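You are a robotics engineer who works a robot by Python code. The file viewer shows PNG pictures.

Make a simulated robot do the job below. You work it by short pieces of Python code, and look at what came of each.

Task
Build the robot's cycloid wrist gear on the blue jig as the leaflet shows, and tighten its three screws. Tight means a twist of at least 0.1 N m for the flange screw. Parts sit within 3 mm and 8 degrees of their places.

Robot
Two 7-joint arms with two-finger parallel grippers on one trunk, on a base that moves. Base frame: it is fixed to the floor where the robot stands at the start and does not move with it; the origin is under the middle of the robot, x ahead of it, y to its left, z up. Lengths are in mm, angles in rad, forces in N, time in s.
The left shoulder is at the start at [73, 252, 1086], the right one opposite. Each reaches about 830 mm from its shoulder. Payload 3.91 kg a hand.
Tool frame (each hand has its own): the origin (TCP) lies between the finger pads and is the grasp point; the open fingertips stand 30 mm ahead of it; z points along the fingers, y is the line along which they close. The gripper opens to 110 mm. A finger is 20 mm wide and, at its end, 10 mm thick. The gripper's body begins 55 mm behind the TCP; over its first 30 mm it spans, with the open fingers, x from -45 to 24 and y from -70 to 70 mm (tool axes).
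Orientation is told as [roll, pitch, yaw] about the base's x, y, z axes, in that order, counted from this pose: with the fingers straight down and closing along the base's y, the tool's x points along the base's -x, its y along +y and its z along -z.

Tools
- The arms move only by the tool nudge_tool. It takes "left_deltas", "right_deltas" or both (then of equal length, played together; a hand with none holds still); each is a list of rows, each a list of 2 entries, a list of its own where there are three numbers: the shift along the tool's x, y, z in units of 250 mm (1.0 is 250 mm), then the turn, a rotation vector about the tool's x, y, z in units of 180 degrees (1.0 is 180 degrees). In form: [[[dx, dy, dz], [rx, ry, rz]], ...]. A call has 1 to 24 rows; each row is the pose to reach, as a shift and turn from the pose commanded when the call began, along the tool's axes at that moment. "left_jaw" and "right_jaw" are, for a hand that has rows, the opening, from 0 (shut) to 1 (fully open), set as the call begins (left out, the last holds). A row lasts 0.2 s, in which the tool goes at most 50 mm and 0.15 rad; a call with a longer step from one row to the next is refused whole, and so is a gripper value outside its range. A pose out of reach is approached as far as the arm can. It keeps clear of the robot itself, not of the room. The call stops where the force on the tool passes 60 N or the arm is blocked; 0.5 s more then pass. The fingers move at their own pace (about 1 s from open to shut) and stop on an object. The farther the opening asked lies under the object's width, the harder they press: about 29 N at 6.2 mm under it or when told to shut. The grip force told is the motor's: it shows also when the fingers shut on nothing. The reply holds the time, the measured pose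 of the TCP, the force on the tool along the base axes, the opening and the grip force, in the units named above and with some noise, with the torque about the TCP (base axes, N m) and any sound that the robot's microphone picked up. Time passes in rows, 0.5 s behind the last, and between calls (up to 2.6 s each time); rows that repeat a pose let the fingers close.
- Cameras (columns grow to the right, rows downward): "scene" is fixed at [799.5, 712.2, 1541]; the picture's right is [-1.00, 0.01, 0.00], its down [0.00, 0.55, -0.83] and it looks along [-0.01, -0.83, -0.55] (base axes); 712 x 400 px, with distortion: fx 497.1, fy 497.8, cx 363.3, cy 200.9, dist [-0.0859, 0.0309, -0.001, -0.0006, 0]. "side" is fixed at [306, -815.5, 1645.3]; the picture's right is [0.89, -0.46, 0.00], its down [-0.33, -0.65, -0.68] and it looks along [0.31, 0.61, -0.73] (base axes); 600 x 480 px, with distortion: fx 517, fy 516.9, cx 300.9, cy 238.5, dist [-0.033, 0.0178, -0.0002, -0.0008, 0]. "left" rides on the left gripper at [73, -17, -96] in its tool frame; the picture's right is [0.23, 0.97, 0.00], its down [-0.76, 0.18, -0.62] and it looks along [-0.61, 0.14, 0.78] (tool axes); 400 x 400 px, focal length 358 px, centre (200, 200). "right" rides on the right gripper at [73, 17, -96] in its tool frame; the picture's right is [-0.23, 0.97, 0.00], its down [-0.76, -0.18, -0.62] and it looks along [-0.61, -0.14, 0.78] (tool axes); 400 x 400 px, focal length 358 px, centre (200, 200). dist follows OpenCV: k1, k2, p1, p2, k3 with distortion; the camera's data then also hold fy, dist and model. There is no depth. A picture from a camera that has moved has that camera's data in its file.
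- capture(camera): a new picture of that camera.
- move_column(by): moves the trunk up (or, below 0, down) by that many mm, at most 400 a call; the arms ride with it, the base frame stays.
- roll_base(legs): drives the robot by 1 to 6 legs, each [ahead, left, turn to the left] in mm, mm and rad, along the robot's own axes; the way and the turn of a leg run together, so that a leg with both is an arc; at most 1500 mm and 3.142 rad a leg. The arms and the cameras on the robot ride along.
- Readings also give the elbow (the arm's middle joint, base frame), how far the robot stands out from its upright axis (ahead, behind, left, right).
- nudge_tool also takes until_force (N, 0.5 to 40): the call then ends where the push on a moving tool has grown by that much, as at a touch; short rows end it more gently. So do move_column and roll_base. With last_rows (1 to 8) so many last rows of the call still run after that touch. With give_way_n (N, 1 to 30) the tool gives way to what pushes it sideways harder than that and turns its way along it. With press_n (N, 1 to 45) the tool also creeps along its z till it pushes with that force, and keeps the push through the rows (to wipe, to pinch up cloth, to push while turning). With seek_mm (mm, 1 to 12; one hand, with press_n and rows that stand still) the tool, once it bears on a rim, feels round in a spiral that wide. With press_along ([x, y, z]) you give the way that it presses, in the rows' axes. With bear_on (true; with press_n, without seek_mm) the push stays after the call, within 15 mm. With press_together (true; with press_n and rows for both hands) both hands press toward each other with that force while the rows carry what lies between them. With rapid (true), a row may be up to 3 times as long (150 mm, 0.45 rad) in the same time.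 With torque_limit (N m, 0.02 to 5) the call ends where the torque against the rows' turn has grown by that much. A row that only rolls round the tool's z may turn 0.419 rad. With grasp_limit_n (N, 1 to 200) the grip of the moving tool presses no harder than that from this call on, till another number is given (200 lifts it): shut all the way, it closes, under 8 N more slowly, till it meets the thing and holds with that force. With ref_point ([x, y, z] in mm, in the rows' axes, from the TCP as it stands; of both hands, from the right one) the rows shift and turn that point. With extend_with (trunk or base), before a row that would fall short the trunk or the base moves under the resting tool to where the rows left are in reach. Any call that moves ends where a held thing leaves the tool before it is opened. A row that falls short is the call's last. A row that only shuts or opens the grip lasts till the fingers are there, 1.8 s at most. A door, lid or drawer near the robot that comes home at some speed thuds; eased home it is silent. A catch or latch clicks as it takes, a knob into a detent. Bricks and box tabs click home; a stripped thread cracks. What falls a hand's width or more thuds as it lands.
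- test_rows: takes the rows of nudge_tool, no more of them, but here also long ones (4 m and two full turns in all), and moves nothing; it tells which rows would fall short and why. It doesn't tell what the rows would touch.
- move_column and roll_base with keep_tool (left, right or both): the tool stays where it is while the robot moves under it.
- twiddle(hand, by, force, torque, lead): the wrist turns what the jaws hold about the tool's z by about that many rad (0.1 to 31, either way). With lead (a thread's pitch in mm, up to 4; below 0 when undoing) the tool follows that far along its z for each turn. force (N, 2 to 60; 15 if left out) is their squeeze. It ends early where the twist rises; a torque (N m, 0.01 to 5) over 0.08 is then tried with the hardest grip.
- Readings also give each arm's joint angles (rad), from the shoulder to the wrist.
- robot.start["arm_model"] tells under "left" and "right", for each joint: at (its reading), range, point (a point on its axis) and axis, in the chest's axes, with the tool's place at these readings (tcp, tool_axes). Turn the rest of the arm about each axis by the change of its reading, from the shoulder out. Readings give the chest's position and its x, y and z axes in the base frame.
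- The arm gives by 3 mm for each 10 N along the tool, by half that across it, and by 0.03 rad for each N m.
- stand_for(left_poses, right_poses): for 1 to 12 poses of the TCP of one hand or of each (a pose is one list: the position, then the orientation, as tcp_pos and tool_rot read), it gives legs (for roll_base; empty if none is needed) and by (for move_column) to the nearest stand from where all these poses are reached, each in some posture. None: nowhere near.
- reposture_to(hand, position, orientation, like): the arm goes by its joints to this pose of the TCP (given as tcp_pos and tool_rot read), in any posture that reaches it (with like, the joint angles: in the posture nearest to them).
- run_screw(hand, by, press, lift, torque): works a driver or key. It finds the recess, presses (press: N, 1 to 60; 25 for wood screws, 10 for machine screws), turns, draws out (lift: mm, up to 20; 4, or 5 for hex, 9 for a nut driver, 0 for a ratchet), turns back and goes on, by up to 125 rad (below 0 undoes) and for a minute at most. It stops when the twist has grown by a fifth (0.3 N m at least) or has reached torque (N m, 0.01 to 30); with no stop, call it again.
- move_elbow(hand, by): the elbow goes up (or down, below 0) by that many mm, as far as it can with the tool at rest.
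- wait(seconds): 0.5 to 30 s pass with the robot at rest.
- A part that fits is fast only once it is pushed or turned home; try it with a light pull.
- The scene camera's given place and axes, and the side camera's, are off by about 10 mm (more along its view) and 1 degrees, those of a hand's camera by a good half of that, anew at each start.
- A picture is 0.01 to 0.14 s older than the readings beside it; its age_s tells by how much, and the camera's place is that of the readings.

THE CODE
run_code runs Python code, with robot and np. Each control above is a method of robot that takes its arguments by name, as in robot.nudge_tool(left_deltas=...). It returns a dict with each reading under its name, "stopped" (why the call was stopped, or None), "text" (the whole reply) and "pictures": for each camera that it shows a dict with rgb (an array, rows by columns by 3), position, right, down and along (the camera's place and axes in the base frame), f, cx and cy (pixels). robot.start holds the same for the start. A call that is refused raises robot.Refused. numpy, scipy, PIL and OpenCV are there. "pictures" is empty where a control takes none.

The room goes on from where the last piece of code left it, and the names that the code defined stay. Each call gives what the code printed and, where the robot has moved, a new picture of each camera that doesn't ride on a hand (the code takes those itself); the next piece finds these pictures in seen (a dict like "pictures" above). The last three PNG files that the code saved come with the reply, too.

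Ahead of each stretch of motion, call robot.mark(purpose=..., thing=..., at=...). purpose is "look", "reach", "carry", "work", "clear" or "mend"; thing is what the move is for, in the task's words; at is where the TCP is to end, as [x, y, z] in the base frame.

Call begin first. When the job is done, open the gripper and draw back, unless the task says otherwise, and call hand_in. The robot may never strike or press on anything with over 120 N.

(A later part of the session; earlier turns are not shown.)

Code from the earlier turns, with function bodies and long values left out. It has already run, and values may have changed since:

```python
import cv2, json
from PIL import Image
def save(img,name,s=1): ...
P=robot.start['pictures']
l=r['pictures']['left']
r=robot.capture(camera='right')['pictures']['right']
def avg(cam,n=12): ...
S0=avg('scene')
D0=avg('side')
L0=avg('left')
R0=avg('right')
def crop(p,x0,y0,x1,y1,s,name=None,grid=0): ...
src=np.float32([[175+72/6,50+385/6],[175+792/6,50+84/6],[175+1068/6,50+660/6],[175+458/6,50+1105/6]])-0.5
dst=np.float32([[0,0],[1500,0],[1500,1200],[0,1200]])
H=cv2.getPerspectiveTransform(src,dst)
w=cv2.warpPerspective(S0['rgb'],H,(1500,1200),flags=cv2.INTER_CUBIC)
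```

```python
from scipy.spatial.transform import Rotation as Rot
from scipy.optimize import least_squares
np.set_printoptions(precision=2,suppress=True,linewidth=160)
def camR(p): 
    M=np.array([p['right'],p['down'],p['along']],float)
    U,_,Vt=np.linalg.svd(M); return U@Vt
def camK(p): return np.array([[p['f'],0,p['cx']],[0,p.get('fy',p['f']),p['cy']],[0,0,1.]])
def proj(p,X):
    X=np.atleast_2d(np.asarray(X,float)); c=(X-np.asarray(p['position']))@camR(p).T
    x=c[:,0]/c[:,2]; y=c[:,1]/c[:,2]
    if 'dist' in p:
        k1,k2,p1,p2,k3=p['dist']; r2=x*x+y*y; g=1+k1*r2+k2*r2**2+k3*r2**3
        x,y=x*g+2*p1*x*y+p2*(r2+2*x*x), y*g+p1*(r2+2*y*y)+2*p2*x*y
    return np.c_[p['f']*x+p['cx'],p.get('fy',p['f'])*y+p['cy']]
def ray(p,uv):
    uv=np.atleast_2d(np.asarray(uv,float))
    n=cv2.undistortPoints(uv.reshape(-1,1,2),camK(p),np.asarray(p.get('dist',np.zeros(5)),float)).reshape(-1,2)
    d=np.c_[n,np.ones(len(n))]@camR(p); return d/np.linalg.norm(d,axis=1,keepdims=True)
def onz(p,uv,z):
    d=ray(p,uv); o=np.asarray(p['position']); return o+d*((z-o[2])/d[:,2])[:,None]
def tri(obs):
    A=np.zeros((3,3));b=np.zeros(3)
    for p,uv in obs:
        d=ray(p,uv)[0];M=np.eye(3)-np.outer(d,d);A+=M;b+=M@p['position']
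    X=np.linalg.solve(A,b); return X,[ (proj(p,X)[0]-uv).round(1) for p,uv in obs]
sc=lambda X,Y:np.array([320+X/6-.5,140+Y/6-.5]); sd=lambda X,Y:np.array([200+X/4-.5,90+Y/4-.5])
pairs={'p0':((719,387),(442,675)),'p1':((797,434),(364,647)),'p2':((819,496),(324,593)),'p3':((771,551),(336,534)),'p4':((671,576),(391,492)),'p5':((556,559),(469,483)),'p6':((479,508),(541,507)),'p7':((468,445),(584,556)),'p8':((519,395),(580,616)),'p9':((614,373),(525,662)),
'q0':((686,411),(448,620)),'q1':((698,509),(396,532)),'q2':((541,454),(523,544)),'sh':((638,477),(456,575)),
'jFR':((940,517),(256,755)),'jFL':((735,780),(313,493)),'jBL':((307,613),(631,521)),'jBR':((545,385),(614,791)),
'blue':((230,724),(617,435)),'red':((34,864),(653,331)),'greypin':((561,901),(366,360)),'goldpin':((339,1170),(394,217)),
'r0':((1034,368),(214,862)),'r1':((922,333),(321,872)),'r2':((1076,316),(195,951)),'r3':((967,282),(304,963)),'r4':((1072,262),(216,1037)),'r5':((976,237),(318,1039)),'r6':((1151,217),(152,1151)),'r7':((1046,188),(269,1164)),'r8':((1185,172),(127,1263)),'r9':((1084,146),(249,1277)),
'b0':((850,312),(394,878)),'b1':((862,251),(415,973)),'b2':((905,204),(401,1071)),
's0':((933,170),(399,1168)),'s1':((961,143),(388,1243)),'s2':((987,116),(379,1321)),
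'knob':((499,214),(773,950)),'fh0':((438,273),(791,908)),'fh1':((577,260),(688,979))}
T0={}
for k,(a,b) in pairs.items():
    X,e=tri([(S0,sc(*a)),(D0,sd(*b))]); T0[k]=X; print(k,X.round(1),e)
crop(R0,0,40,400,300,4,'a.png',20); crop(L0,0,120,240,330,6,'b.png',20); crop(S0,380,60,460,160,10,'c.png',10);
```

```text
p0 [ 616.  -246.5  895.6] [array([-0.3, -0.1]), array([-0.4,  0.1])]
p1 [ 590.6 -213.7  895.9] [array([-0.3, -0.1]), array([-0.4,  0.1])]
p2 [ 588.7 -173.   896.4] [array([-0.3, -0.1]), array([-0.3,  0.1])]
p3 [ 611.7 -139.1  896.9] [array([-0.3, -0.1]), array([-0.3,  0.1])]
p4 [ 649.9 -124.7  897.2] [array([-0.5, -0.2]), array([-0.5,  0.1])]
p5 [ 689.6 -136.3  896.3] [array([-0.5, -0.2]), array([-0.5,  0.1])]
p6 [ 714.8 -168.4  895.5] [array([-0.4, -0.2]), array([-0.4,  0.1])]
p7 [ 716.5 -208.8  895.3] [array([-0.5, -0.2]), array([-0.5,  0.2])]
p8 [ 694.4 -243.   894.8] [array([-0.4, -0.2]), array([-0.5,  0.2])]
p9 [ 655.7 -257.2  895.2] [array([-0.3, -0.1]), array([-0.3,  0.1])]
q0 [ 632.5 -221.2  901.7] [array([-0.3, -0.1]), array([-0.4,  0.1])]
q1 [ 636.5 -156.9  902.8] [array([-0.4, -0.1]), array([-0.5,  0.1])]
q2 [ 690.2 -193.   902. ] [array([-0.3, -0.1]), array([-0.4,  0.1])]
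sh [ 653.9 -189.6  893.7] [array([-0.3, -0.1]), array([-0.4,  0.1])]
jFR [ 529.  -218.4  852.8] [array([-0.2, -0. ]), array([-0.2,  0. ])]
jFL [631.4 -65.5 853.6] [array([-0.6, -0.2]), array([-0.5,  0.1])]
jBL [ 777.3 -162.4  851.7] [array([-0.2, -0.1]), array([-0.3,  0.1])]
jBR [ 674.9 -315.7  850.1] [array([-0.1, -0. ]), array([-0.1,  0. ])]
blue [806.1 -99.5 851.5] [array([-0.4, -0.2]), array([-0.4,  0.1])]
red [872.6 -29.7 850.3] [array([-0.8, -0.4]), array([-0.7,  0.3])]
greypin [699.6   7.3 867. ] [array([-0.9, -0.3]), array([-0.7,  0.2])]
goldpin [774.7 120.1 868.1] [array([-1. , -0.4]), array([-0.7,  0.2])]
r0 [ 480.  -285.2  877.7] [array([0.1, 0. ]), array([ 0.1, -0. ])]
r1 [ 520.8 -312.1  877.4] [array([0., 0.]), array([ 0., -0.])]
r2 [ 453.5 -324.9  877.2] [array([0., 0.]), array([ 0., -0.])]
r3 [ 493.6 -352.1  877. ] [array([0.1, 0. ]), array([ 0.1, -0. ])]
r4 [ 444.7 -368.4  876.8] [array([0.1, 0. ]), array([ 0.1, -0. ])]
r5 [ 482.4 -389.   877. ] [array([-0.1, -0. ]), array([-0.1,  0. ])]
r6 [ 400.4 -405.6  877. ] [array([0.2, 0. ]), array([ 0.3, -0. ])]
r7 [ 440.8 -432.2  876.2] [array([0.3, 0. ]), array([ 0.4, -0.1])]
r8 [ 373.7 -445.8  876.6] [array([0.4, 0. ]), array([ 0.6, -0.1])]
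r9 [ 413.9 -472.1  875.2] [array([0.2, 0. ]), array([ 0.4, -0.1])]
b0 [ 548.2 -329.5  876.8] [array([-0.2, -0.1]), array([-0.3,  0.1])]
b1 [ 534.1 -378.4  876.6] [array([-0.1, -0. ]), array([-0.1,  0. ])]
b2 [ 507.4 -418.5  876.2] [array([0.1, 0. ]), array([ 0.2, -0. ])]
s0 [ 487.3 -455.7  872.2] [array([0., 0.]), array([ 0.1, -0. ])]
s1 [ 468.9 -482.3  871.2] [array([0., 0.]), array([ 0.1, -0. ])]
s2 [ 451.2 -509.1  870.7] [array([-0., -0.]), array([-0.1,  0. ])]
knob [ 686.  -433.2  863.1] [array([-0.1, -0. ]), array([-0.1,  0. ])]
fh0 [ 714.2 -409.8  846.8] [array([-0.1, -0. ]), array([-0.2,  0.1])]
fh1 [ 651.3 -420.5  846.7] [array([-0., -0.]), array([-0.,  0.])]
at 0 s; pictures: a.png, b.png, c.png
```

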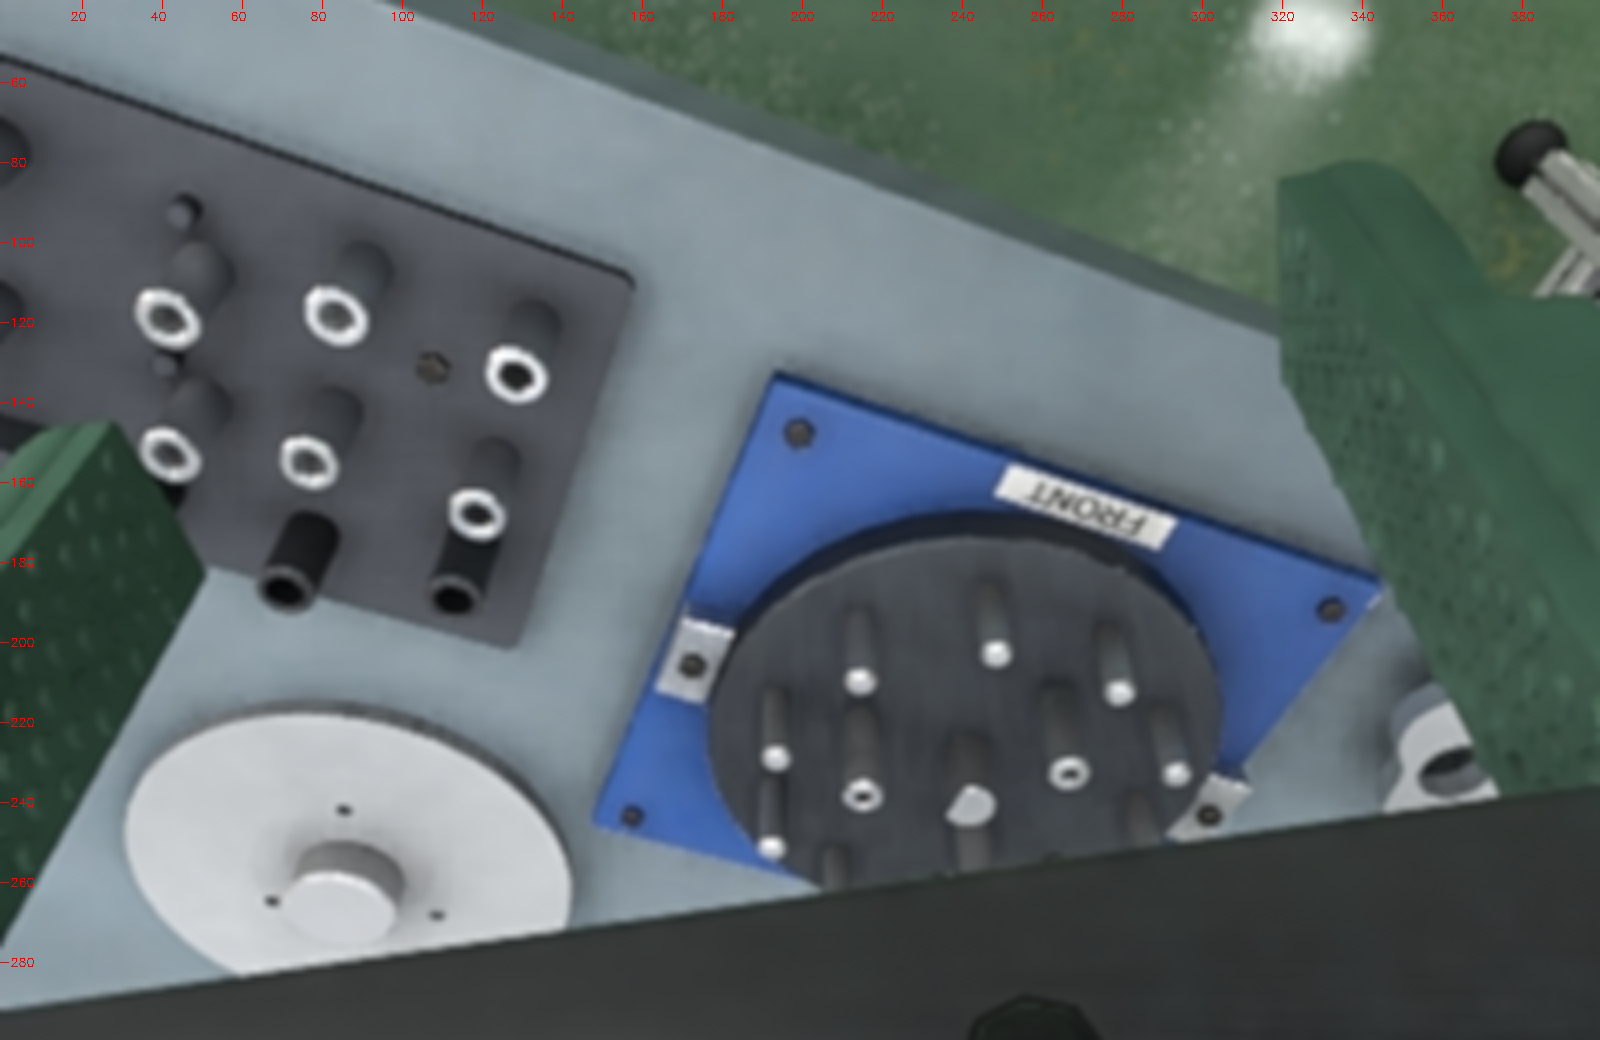

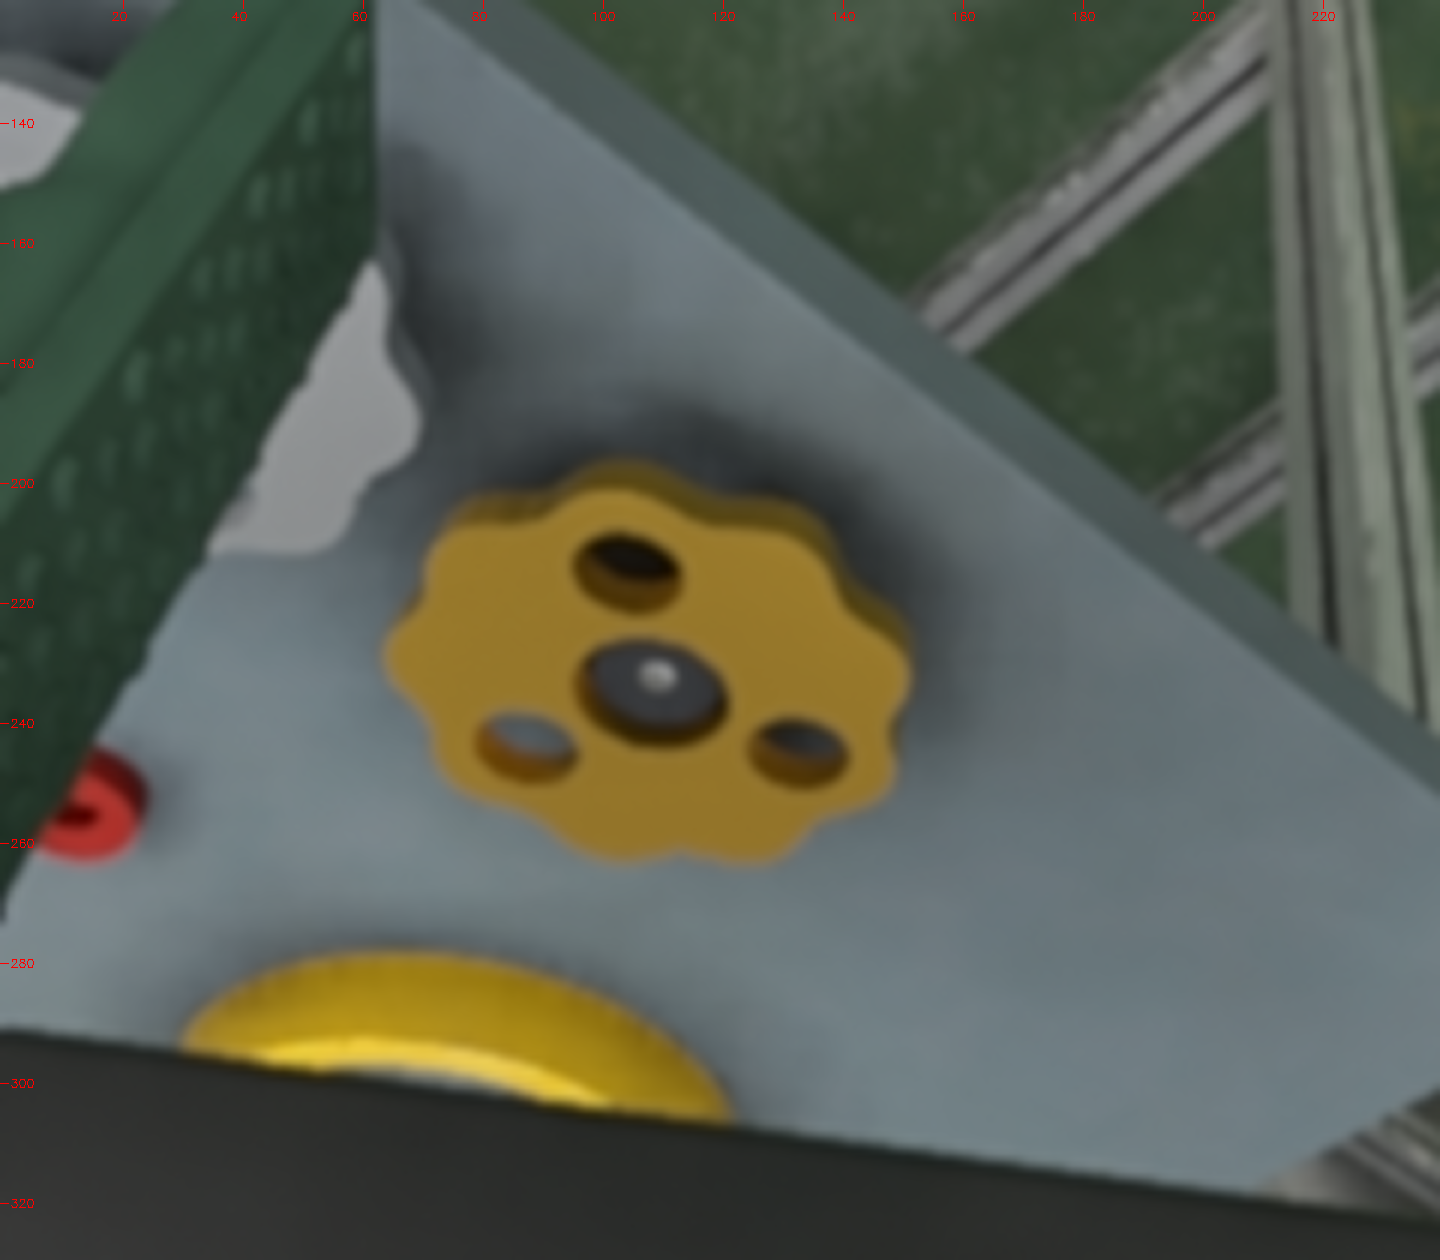

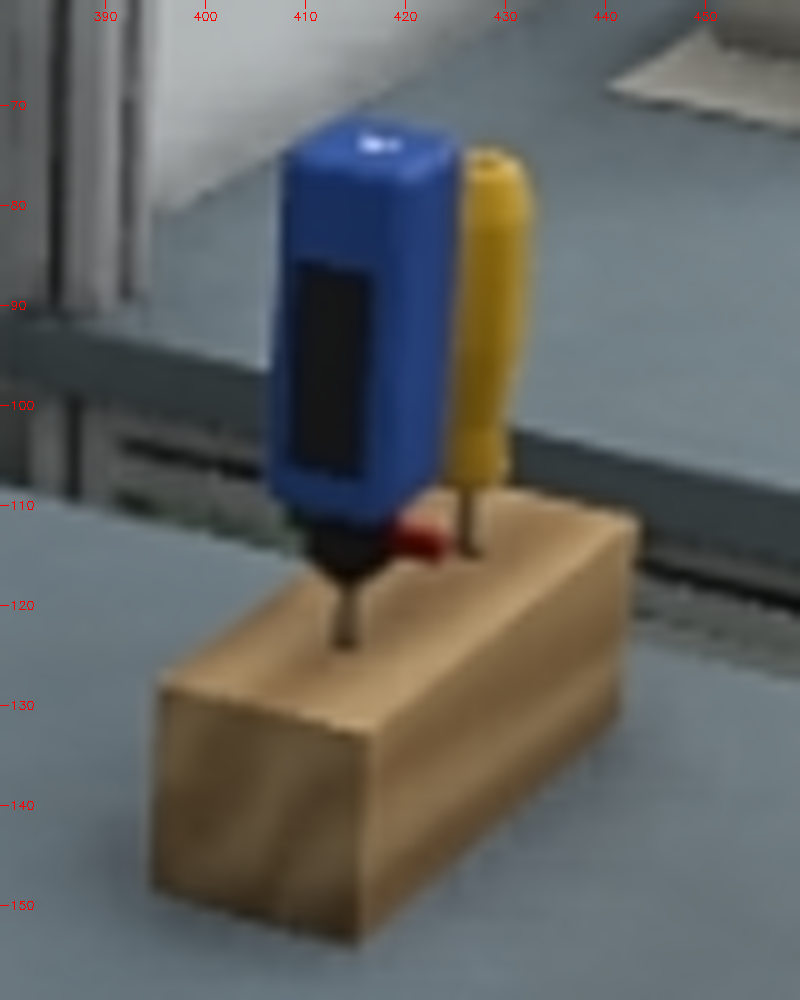

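```python
def ortho(p,c,z,half,s,ang=0.0,grid=10,name=None,hy=None):
    # image up = direction ang ; image right = ang-90deg
    hy=hy or half
    u=np.array([np.cos(ang),np.sin(ang)]); rgt=np.array([u[1],-u[0]])
    W=int(2*half*s); Hh=int(2*hy*s)
    xs=(np.arange(W)+.5)/s-half; ys=hy-(np.arange(Hh)+.5)/s
    XX,YY=np.meshgrid(xs,ys)
    Pw=np.asarray(c[:2])[None,None]+XX[...,None]*rgt+YY[...,None]*u
    uv=proj(p,np.c_[Pw.reshape(-1,2),np.full(W*Hh,z)]).reshape(Hh,W,2).astype(np.float32)
    im=np.clip(cv2.remap(p['rgb'].astype(np.float32),uv[...,0],uv[...,1],cv2.INTER_CUBIC),0,255).astype(np.uint8).copy()
    if grid:
        for g in range(-int(half//grid)*grid,int(half)+1,grid):
            X=int((g+half)*s); cv2.line(im,(X,0),(X,6),(255,0,0),1); cv2.putText(im,str(g),(X-10,18),0,0.35,(255,0,0),1)
        for g in range(-int(hy//grid)*grid,int(hy)+1,grid):
            Y=int((hy-g)*s); cv2.line(im,(0,Y),(6,Y),(255,0,0),1); cv2.putText(im,str(g),(8,Y+4),0,0.35,(255,0,0),1)
    if name: Image.fromarray(im).save(name)
    return im
A0=np.arctan2(*(T0['jBL']-T0['jFL']+T0['jBR']-T0['jFR'])[[1,0]]); print(np.degrees(A0))
for nm,a,b in [('goldhole',(252,1084),(347,233)),('goldhole',(252,1084),(450,224)),('goldh',(461,1135),(347,233)),('goldh',(299,1251),(386,174)),('greyh',(566,809),(385,393)),('greyh',(658,935),(303,342)),('greyh',(454,916),(409,321))]:
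    print(nm,tri([(S0,sc(*a)),(D0,sd(*b))]))
save(np.vstack([np.hstack([ortho(S0,T0['goldpin'],873,75,5,A0),ortho(D0,T0['goldpin'],873,75,5,A0)]),np.hstack([ortho(S0,T0['greypin'],873,75,5,A0),ortho(D0,T0['greypin'],873,75,5,A0)])]),'a.png')
save(np.vstack([np.hstack([ortho(S0,T0['blue'],851.5,25,14,A0,5),ortho(D0,T0['blue'],851.5,25,14,A0,5)]),np.hstack([ortho(S0,T0['red'],850.3,25,14,A0,5),ortho(D0,T0['red'],850.3,25,14,A0,5)])]),'b.png')
save(np.vstack([np.hstack([ortho(S0,[985,60],870,110,3.5,A0,20),ortho(D0,[985,60],870,110,3.5,A0,20)]),np.hstack([ortho(S0,T0['sh'],895,110,3.5,A0,20),ortho(D0,T0['sh'],895,110,3.5,A0,20)])]),'c.png')
```

```text
-33.65117619672186
goldhole (array([770.41, 108.99, 876.84]), [array([15.8,  5.7]), array([11.5, -3.8])])
goldhole (array([799.46,  91.5 , 873.51]), [array([-0.7, -0.3]), array([-0.5,  0.2])])
goldh (array([738.68, 112.14, 873.67]), [array([-1. , -0.3]), array([-0.7,  0.2])])
goldh (array([786.95, 155.06, 874.2 ]), [array([-1. , -0.4]), array([-0.7,  0.2])])
greyh (array([694.26, -29.59, 873.15]), [array([-0.4, -0.1]), array([-0.4,  0.1])])
greyh (array([671.11,  30.67, 874.12]), [array([-0.7, -0.2]), array([-0.6,  0.1])])
greyh (array([734.78,  20.45, 873.26]), [array([-0.6, -0.2]), array([-0.5,  0.1])])
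at 0 s; pictures: a.png, b.png, c.png
```

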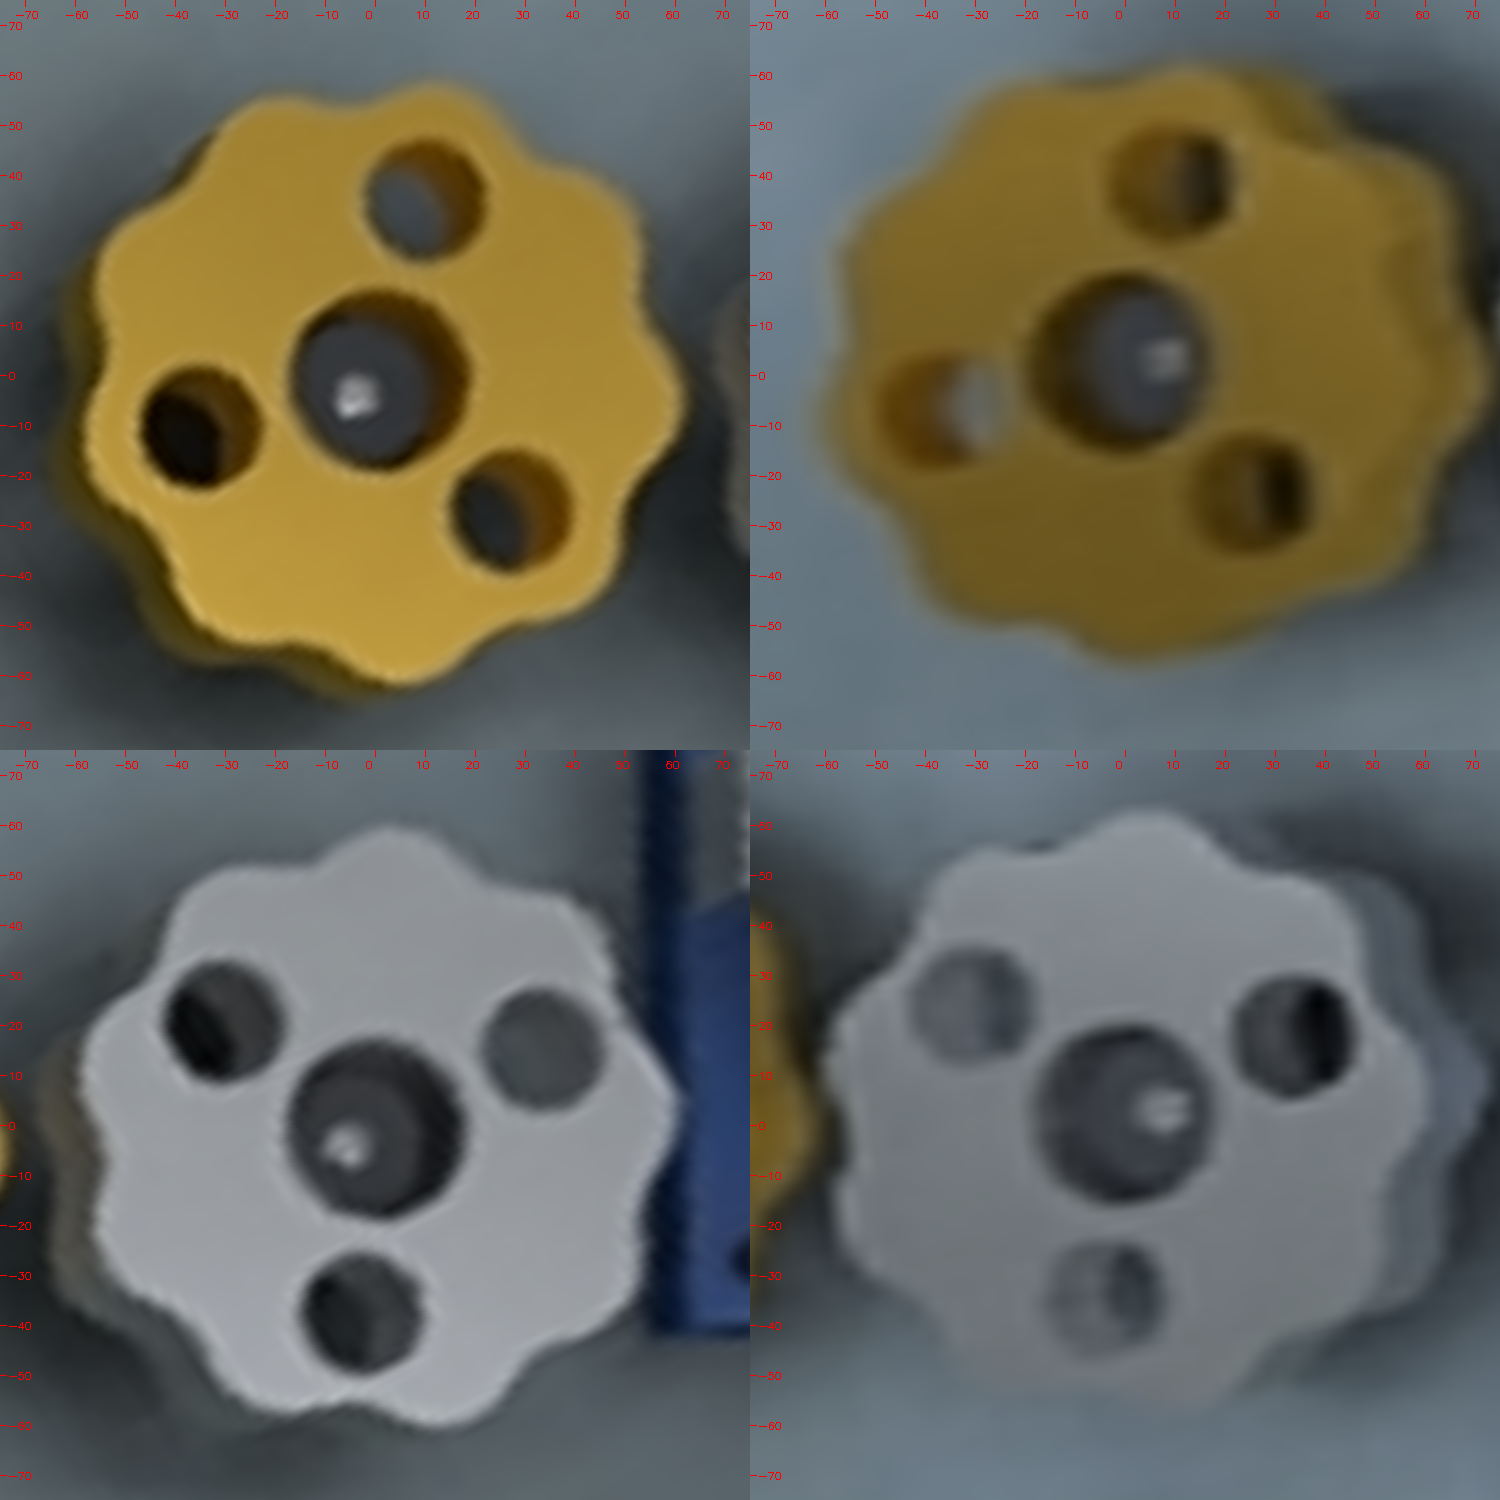

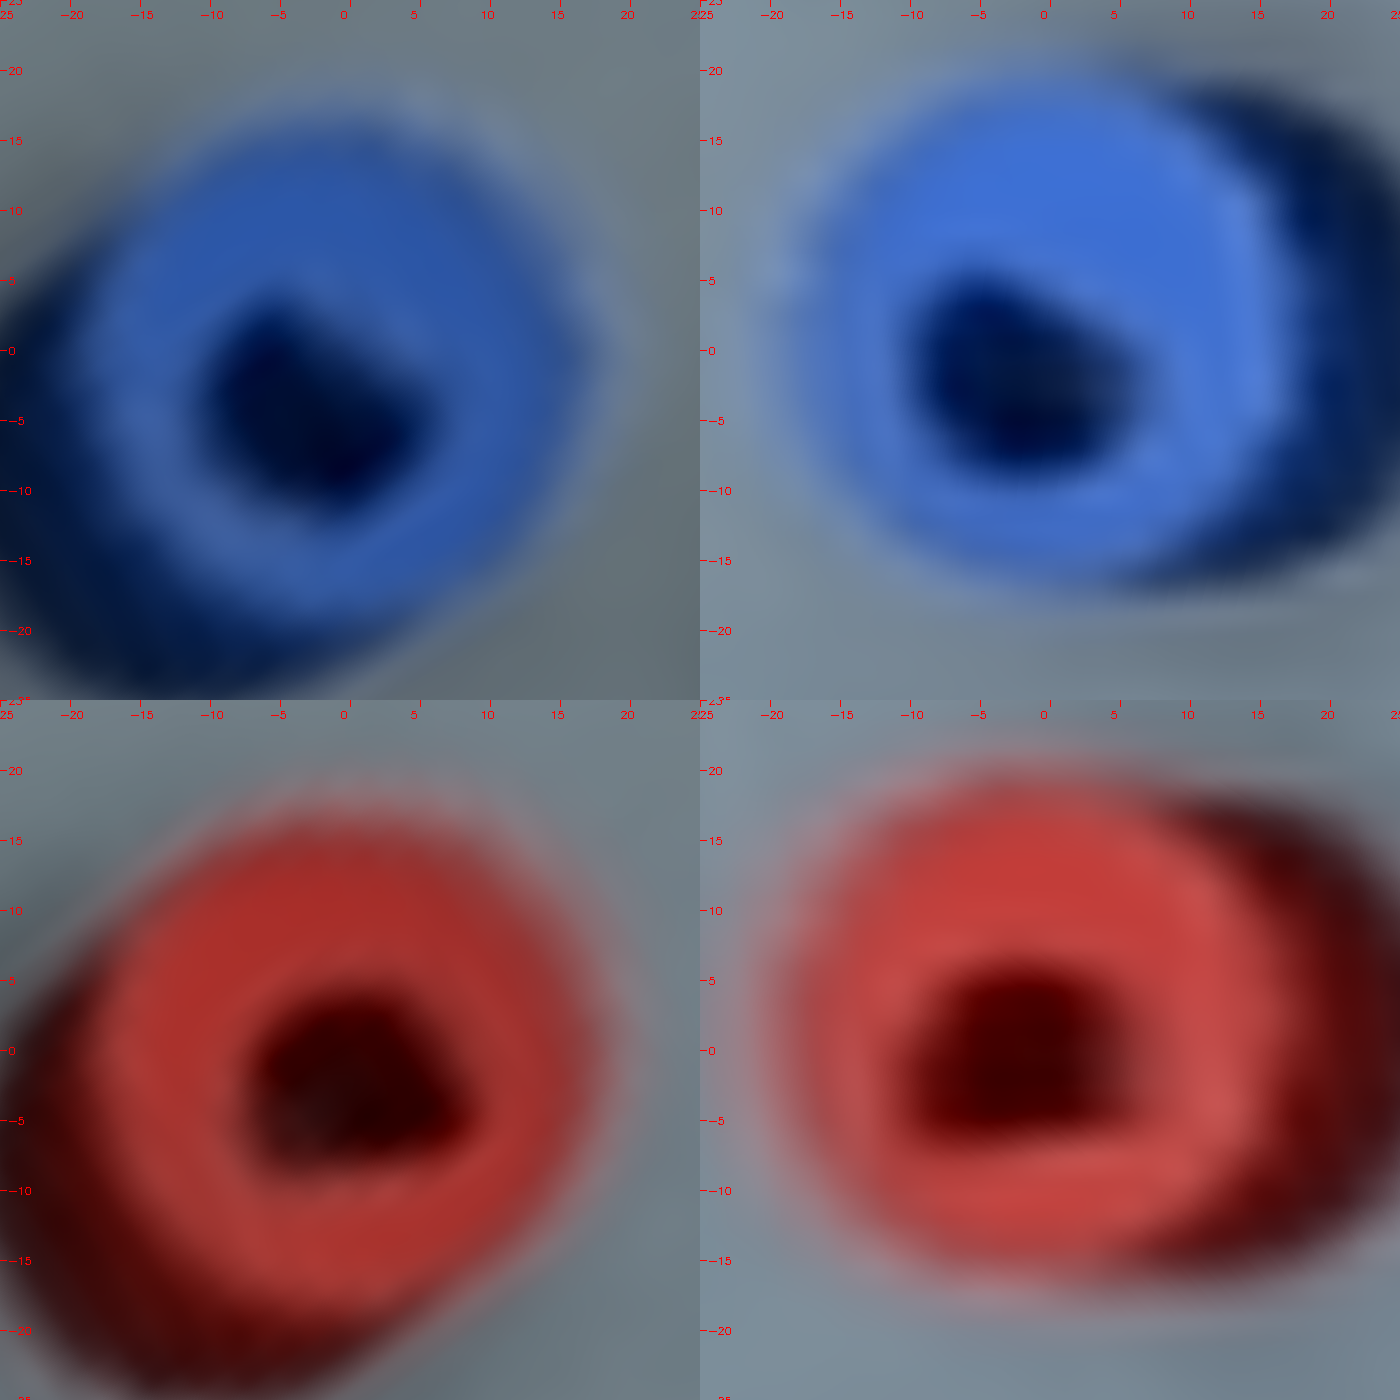

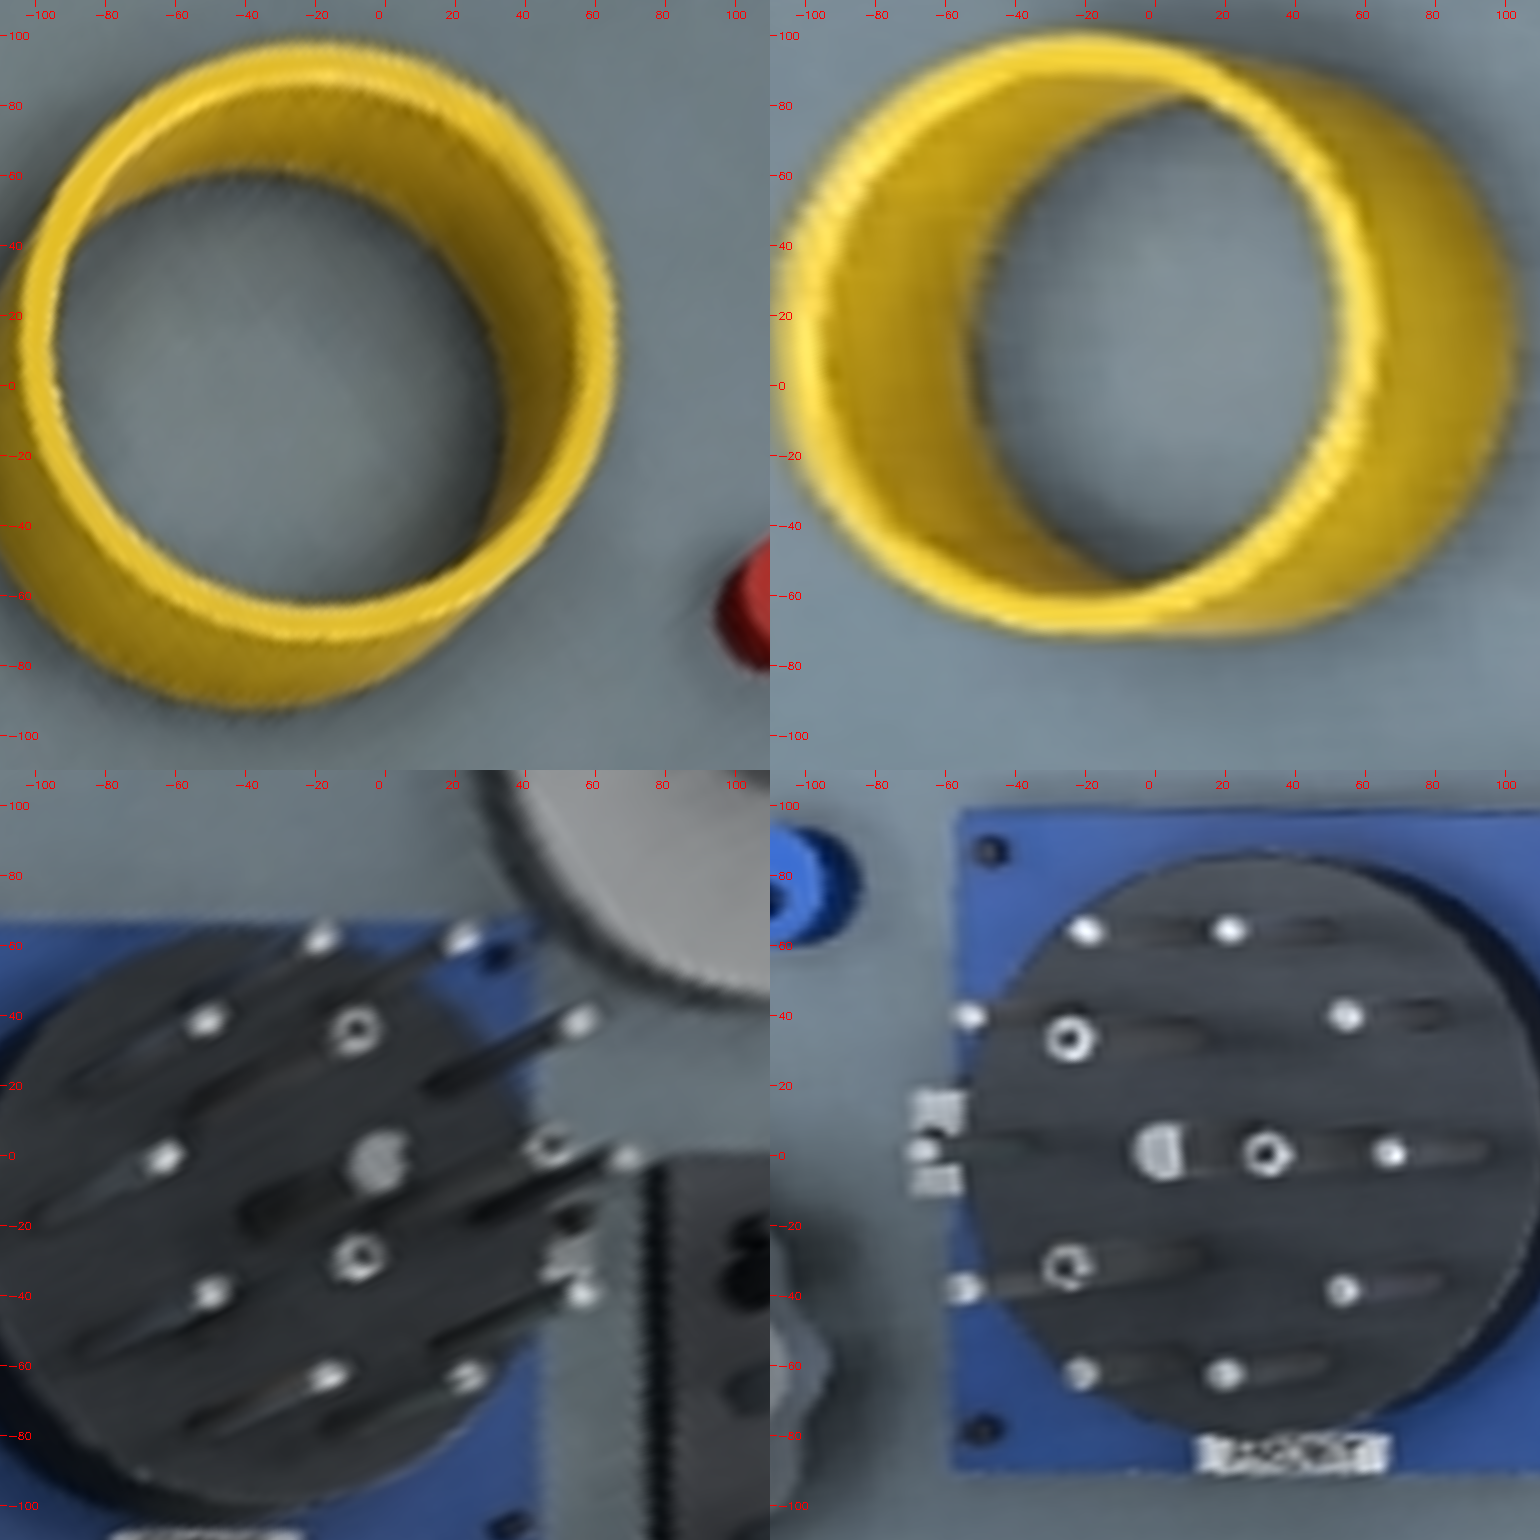

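```python
AM=robot.start['arm_model']
R_DOWN=np.diag([-1.,1,-1])
def rpy2R(r): return Rot.from_euler('xyz',r).as_matrix()@R_DOWN
def R2rpy(R): return Rot.from_matrix(R@R_DOWN.T).as_euler('xyz')
def fk_chest(h,q):
    m=AM[h]; R=np.eye(3); t=np.zeros(3); pts=[]
    for i in range(7):
        a=np.array(m['axis'][i]);a=a/np.linalg.norm(a);p=np.array(m['point'][i]); pts.append(R@p+t)
        Ri=Rot.from_rotvec(a*(q[i]-m['at'][i])).as_matrix()
        t=R@(p-Ri@p)+t; R=R@Ri
    return R@np.array(m['tcp'])+t, R@np.array(m['tool_axes']).T, pts
CP0=np.array(robot.start['chest position']); CR0=np.array(robot.start['chest axes']).T
def ik(h,pos,R,q0,cp=CP0,cr=CR0,w=0.02):
    pc=cr.T@(np.asarray(pos)-cp); Rc=cr.T@R; rg=np.array(AM[h]['range'])
    def f(q):
        p,Rq,_=fk_chest(h,q); return np.r_[(p-pc)/100,Rot.from_matrix(Rq@Rc.T).as_rotvec()*2,w*(q-q0)]
    s=least_squares(f,np.clip(q0,rg[:,0]+.03,rg[:,1]-.03),bounds=(rg[:,0]+.02,rg[:,1]-.02),max_nfev=60)
    return s.x,np.linalg.norm(s.fun[:6])*100,np.minimum(s.x-rg[:,0],rg[:,1]-s.x).min(), cr@fk_chest(h,s.x)[2][3]+cp
JO=np.mean([T0['p%d'%i] for i in range(10)],0)[:2]; JY=np.array([np.cos(A0),np.sin(A0)]); JX=np.array([JY[1],-JY[0]])
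toJ=lambda P:np.array([(P[:2]-JO)@JX,(P[:2]-JO)@JY])
drv,e=tri([(S0,np.array([380+37.7-.5,60+14.4-.5])),(D0,sd(1153,1225))]); print(drv,e,toJ(drv))
for k in T0: print(k,toJ(T0[k]).round(0),end='; ')
print()
keys={'left':[('blue',-160,77,875,-30),('jig',0,0,895,-90),('jigup',0,0,970,-90),('grey',-150,-68,897,5),('jig',38,-14,905,-20),('red',-255,93,875,-53),('jig',0,0,910,30),('jig',0,0,910,90),('gold',-364,-70,897,-25),('ring',-410,70,885,-90),('ring',-330,150,885,0),('ring',-490,150,885,0),('jig',-80,0,915,0)],
'right':[('r0',175,-91,890,0),('r8',368,-91,890,0),('r8',368,-91,890,90),('jig',-66,0,910,90),('jig',66,0,910,90),('jig',0,66,910,0),('jig',0,-66,910,0),('fl',184,162,880,0),('drv',365,245,980,0),('drv',365,245,1080,0),('scr',377,9,1030,0),('jig',-19,32,1060,0),('drv',365,245,1080,90),('jig',-19,32,1060,90)]}
for sx,sy in [(-10,-440),(-10,-500)]:
    print('stand',sx,sy)
    for h in keys:
        for nm,X,Y,z,yw in keys[h]:
            q,e,mg,el=ik(h,[Y-sy,-(X-sx),z],rpy2R([0,0,np.radians(yw)]),np.array(AM[h]['at']))
            print(h,nm,X,Y,z,yw,'err %.1f marg %.2f'%(e,mg),q,el.round(0))
```

```text
[ 635.91 -665.28 1061.98] [array([-0.2, -0.1]), array([-0.6,  0.2])] [404.11 248.73]
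p0 [67.  0.]; p1 [ 53. -39.]; p2 [ 20. -63.]; p3 [-21. -63.]; p4 [-54. -39.]; p5 [-66.   0.]; p6 [-53.  39.]; p7 [-20.  63.]; p8 [20. 63.]; p9 [53. 39.]; q0 [36. -0.]; q1 [-19. -32.]; q2 [-19.  32.]; sh [-2.  0.]; jFR [ 91. -88.]; jFL [-93. -87.]; jBL [-93.  88.]; jBR [92. 87.]; blue [-161.   77.]; red [-256.   94.]; greypin [-191.  -71.]; goldpin [-327.  -71.]; r0 [174. -92.]; r1 [174. -43.]; r2 [222. -92.]; r3 [222. -43.]; r4 [263. -75.]; r5 [259. -32.]; r6 [318. -91.]; r7 [318. -43.]; r8 [367. -91.]; r9 [366. -43.]; b0 [173. -10.]; b1 [222.   5.]; b2 [270.   5.]; s0 [312.   9.]; s1 [344.   8.]; s2 [376.   8.]; knob [183. 162.]; fh0 [148. 172.]; fh1 [192. 126.]; 
stand -10 -440
left blue -160 77 875 -30 err 0.0 marg 0.48 [ 2.15  0.6  -1.68  1.75 -1.56  1.48 -2.52] [ 364.  416. 1094.]
left jig 0 0 895 -90 err 26.4 marg 0.02 [ 2.21  0.21 -1.68  1.85 -1.57  1.47 -2.98] [ 403.  295. 1115.]
left jigup 0 0 970 -90 err 28.0 marg 0.02 [ 2.09  0.19 -1.33  1.82 -1.57  1.81 -2.98] [ 405.  287. 1088.]
left grey -150 -68 897 5 err 0.0 marg 0.22 [ 2.18  0.71 -1.64  2.29 -1.55  1.51 -1.48] [ 344.  447. 1104.]
left jig 38 -14 905 -20 err 0.0 marg 0.51 [ 2.2   0.11 -1.64  1.72 -1.49  1.5  -1.89] [ 405.  259. 1115.]
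left red -255 93 875 -53 err 22.7 marg 0.02 [ 2.25  0.79 -1.83  1.8  -1.57  1.4  -2.98] [ 326.  469. 1114.]
left jig 0 0 910 30 err 0.0 marg 0.52 [ 2.23  0.22 -1.66  1.77 -1.47  1.49 -1.07] [ 402.  296. 1122.]
left jig 0 0 910 90 err 0.1 marg 0.56 [ 2.27  0.21 -1.71  1.77 -1.43  1.44 -0.03] [ 400.  294. 1135.]
left gold -364 -70 897 -25 err 0.0 marg 0.20 [ 2.26  1.41 -1.73  2.31 -1.56  1.55 -2.68] [ 156.  576. 1094.]
left ring -410 70 885 -90 err 140.4 marg 0.02 [ 2.72  0.91 -2.55  2.17 -2.03  1.1  -2.98] [ 265.  505. 1191.]
left ring -330 150 885 0 err 0.0 marg 0.48 [ 2.17  0.81 -1.7   1.43 -1.52  1.49 -2.52] [ 323.  473. 1097.]
left ring -490 150 885 0 err 0.0 marg 0.06 [ 2.17  0.97 -1.72  1.18 -1.5   1.5  -2.94] [ 284.  511. 1095.]
left jig -80 0 915 0 err 0.0 marg 0.48 [ 2.21  0.46 -1.63  1.94 -1.49  1.52 -1.66] [ 383.  373. 1117.]
right r0 175 -91 890 0 err 0.0 marg 0.10 [ 2.15  0.89 -1.64  2.42 -1.58  1.52 -1.61] [ 306. -490. 1095.]
right r8 368 -91 890 0 err 0.0 marg 0.17 [ 2.23  1.52 -1.72  2.35 -1.58  1.55 -2.32] [ 118. -582. 1087.]
right r8 368 -91 890 90 err 110.4 marg 0.02 [ 2.81  0.99 -2.55  2.49 -1.82  1.33 -2.98] [ 238. -521. 1193.]
right jig -66 0 910 90 err 25.5 marg 0.02 [ 2.17  0.09 -1.6   1.73 -1.57  1.54 -2.98] [ 406. -253. 1107.]
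right jig 66 0 910 90 err 37.3 marg 0.02 [ 2.26  0.46 -1.69  2.06 -1.57  1.48 -2.98] [ 382. -371. 1129.]
right jig 0 66 910 0 err 0.0 marg 0.50 [ 2.21  0.24 -1.66  1.57 -1.47  1.5  -1.82] [ 402. -300. 1117.]
right jig 0 -66 910 0 err 0.0 marg 0.47 [ 2.21  0.29 -1.63  2.04 -1.49  1.5  -1.39] [ 398. -317. 1119.]
right fl 184 162 880 0 err 0.0 marg 0.53 [ 2.15  0.55 -1.7   1.38 -1.51  1.48 -2.32] [ 372. -398. 1096.]
right drv 365 245 980 0 err 4.8 marg 0.02 [ 2.24  0.51 -1.57  0.66 -1.56  1.7  -2.98] [ 374. -389. 1127.]
right drv 365 245 1080 0 err 17.9 marg 0.02 [ 2.4   0.47 -1.55  0.59 -1.57  1.82 -2.98] [ 369. -376. 1175.]
right scr 377 9 1030 0 err 0.0 marg 0.16 [ 2.41  1.23 -1.52  1.9  -1.36  1.85 -2.44] [ 206. -554. 1129.]
right jig -19 32 1060 0 err 0.0 marg 0.31 [ 2.46  0.18 -1.52  1.53 -1.23  1.7  -1.77] [ 384. -283. 1202.]
right drv 365 245 1080 90 err 208.9 marg 0.02 [ 2.94  0.66 -2.55  1.78 -1.9   0.84 -2.98] [ 275. -443. 1271.]
right jig -19 32 1060 90 err 47.1 marg 0.02 [ 2.16  0.14 -1.14  1.66 -1.51  1.99 -2.98] [ 405. -270. 1117.]
stand -10 -500
left blue -160 77 875 -30 err 0.0 marg 0.31 [ 2.14  0.5  -1.69  1.47 -1.53  1.48 -2.7 ] [ 379.  385. 1093.]
left jig 0 0 895 -90 err 53.5 marg 0.02 [ 2.31  0.19 -1.81  1.74 -1.57  1.33 -2.98] [ 400.  286. 1144.]
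left jigup 0 0 970 -90 err 58.6 marg 0.02 [ 2.22  0.2  -1.49  1.71 -1.57  1.65 -2.98] [ 402.  290. 1124.]
left grey -150 -68 897 5 err 0.0 marg 0.43 [ 2.18  0.67 -1.66  2.08 -1.54  1.51 -1.65] [ 350.  437. 1105.]
left jig 38 -14 905 -20 err 0.0 marg 0.48 [ 2.2   0.08 -1.65  1.49 -1.48  1.5  -2.09] [ 405.  249. 1113.]
left red -255 93 875 -53 err 44.2 marg 0.02 [ 2.29  0.68 -1.91  1.62 -1.57  1.33 -2.98] [ 347.  439. 1126.]
left jig 0 0 910 30 err 0.0 marg 0.51 [ 2.22  0.18 -1.67  1.54 -1.46  1.49 -1.27] [ 403.  283. 1120.]
left jig 0 0 910 90 err 0.1 marg 0.55 [ 2.26  0.17 -1.72  1.54 -1.42  1.45 -0.23] [ 402.  281. 1131.]
left gold -364 -70 897 -25 err 0.0 marg 0.26 [ 2.24  1.26 -1.72  2.1  -1.55  1.53 -2.75] [ 201.  561. 1098.]
left ring -410 70 885 -90 err 149.8 marg 0.02 [ 2.67  0.84 -2.55  2.   -2.08  0.96 -2.98] [ 283.  490. 1190.]
left ring -330 150 885 0 err 0.0 marg 0.30 [ 2.15  0.62 -1.7   1.07 -1.49  1.5  -2.7 ] [ 360.  423. 1095.]
left ring -490 150 885 0 err 17.7 marg 0.02 [ 2.12  0.8  -1.63  0.9  -1.57  1.5  -2.98] [ 327.  470. 1086.]
left jig -80 0 915 0 err 0.0 marg 0.48 [ 2.21  0.41 -1.65  1.71 -1.48  1.52 -1.84] [ 388.  357. 1116.]
right r0 175 -91 890 0 err 0.0 marg 0.31 [ 2.16  0.84 -1.65  2.21 -1.57  1.52 -1.78] [ 317. -479. 1097.]
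right r8 368 -91 890 0 err 0.0 marg 0.37 [ 2.21  1.37 -1.71  2.14 -1.57  1.53 -2.37] [ 169. -571. 1092.]
right r8 368 -91 890 90 err 116.1 marg 0.02 [ 2.81  0.99 -2.55  2.45 -1.92  1.27 -2.98] [ 239. -520. 1194.]
right jig -66 0 910 90 err 53.5 marg 0.02 [ 2.26  0.08 -1.72  1.63 -1.57  1.41 -2.98] [ 403. -250. 1133.]
right jig 66 0 910 90 err 62.9 marg 0.02 [ 2.42  0.39 -1.91  1.94 -1.57  1.28 -2.98] [ 378. -353. 1174.]
right jig 0 66 910 0 err 0.0 marg 0.50 [ 2.21  0.15 -1.68  1.28 -1.45  1.51 -2.03] [ 405. -273. 1115.]
right jig 0 -66 910 0 err 0.0 marg 0.50 [ 2.21  0.28 -1.64  1.84 -1.48  1.5  -1.59] [ 399. -316. 1118.]
right fl 184 162 880 0 err 0.1 marg 0.47 [ 2.14  0.37 -1.71  0.98 -1.47  1.48 -2.53] [ 393. -344. 1093.]
right drv 365 245 980 0 err 42.1 marg 0.02 [ 2.25  0.41 -1.62  0.5  -1.57  1.56 -2.98] [ 387. -357. 1128.]
right drv 365 245 1080 0 err 55.6 marg 0.02 [ 2.39  0.39 -1.61  0.48 -1.57  1.66 -2.98] [ 379. -351. 1174.]
right scr 377 9 1030 0 err 0.0 marg 0.18 [ 2.4   1.08 -1.56  1.66 -1.41  1.82 -2.54] [ 248. -531. 1139.]
right jig -19 32 1060 0 err 0.0 marg 0.29 [ 2.44  0.11 -1.55  1.26 -1.27  1.72 -1.97] [ 388. -259. 1195.]
right drv 365 245 1080 90 err 220.4 marg 0.02 [ 2.84  0.61 -2.55  1.61 -1.99  0.69 -2.98] [ 299. -428. 1256.]
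right jig -19 32 1060 90 err 80.9 marg 0.02 [ 2.21  0.15 -1.22  1.55 -1.57  1.9  -2.98] [ 403. -272. 1131.]
at 0 s; pictures: none, as the robot has not moved
```

```python
crop(S0,530,20,712,300,5,'a.png',20); crop(D0,0,240,260,480,5,'b.png',20); crop(S0,440,180,712,400,5,'c.png',20)
for i in range(3):
    r=robot.capture(camera='left'); print(r['text'], r['taken'], r['pictures']['left']['position'])
```

```text
taken  [ 413.6  162.9 1241.4]
taken  [ 413.6  162.9 1241.4]
taken  [ 413.6  162.9 1241.4]
at 0 s; pictures: a.png, b.png, c.png
```

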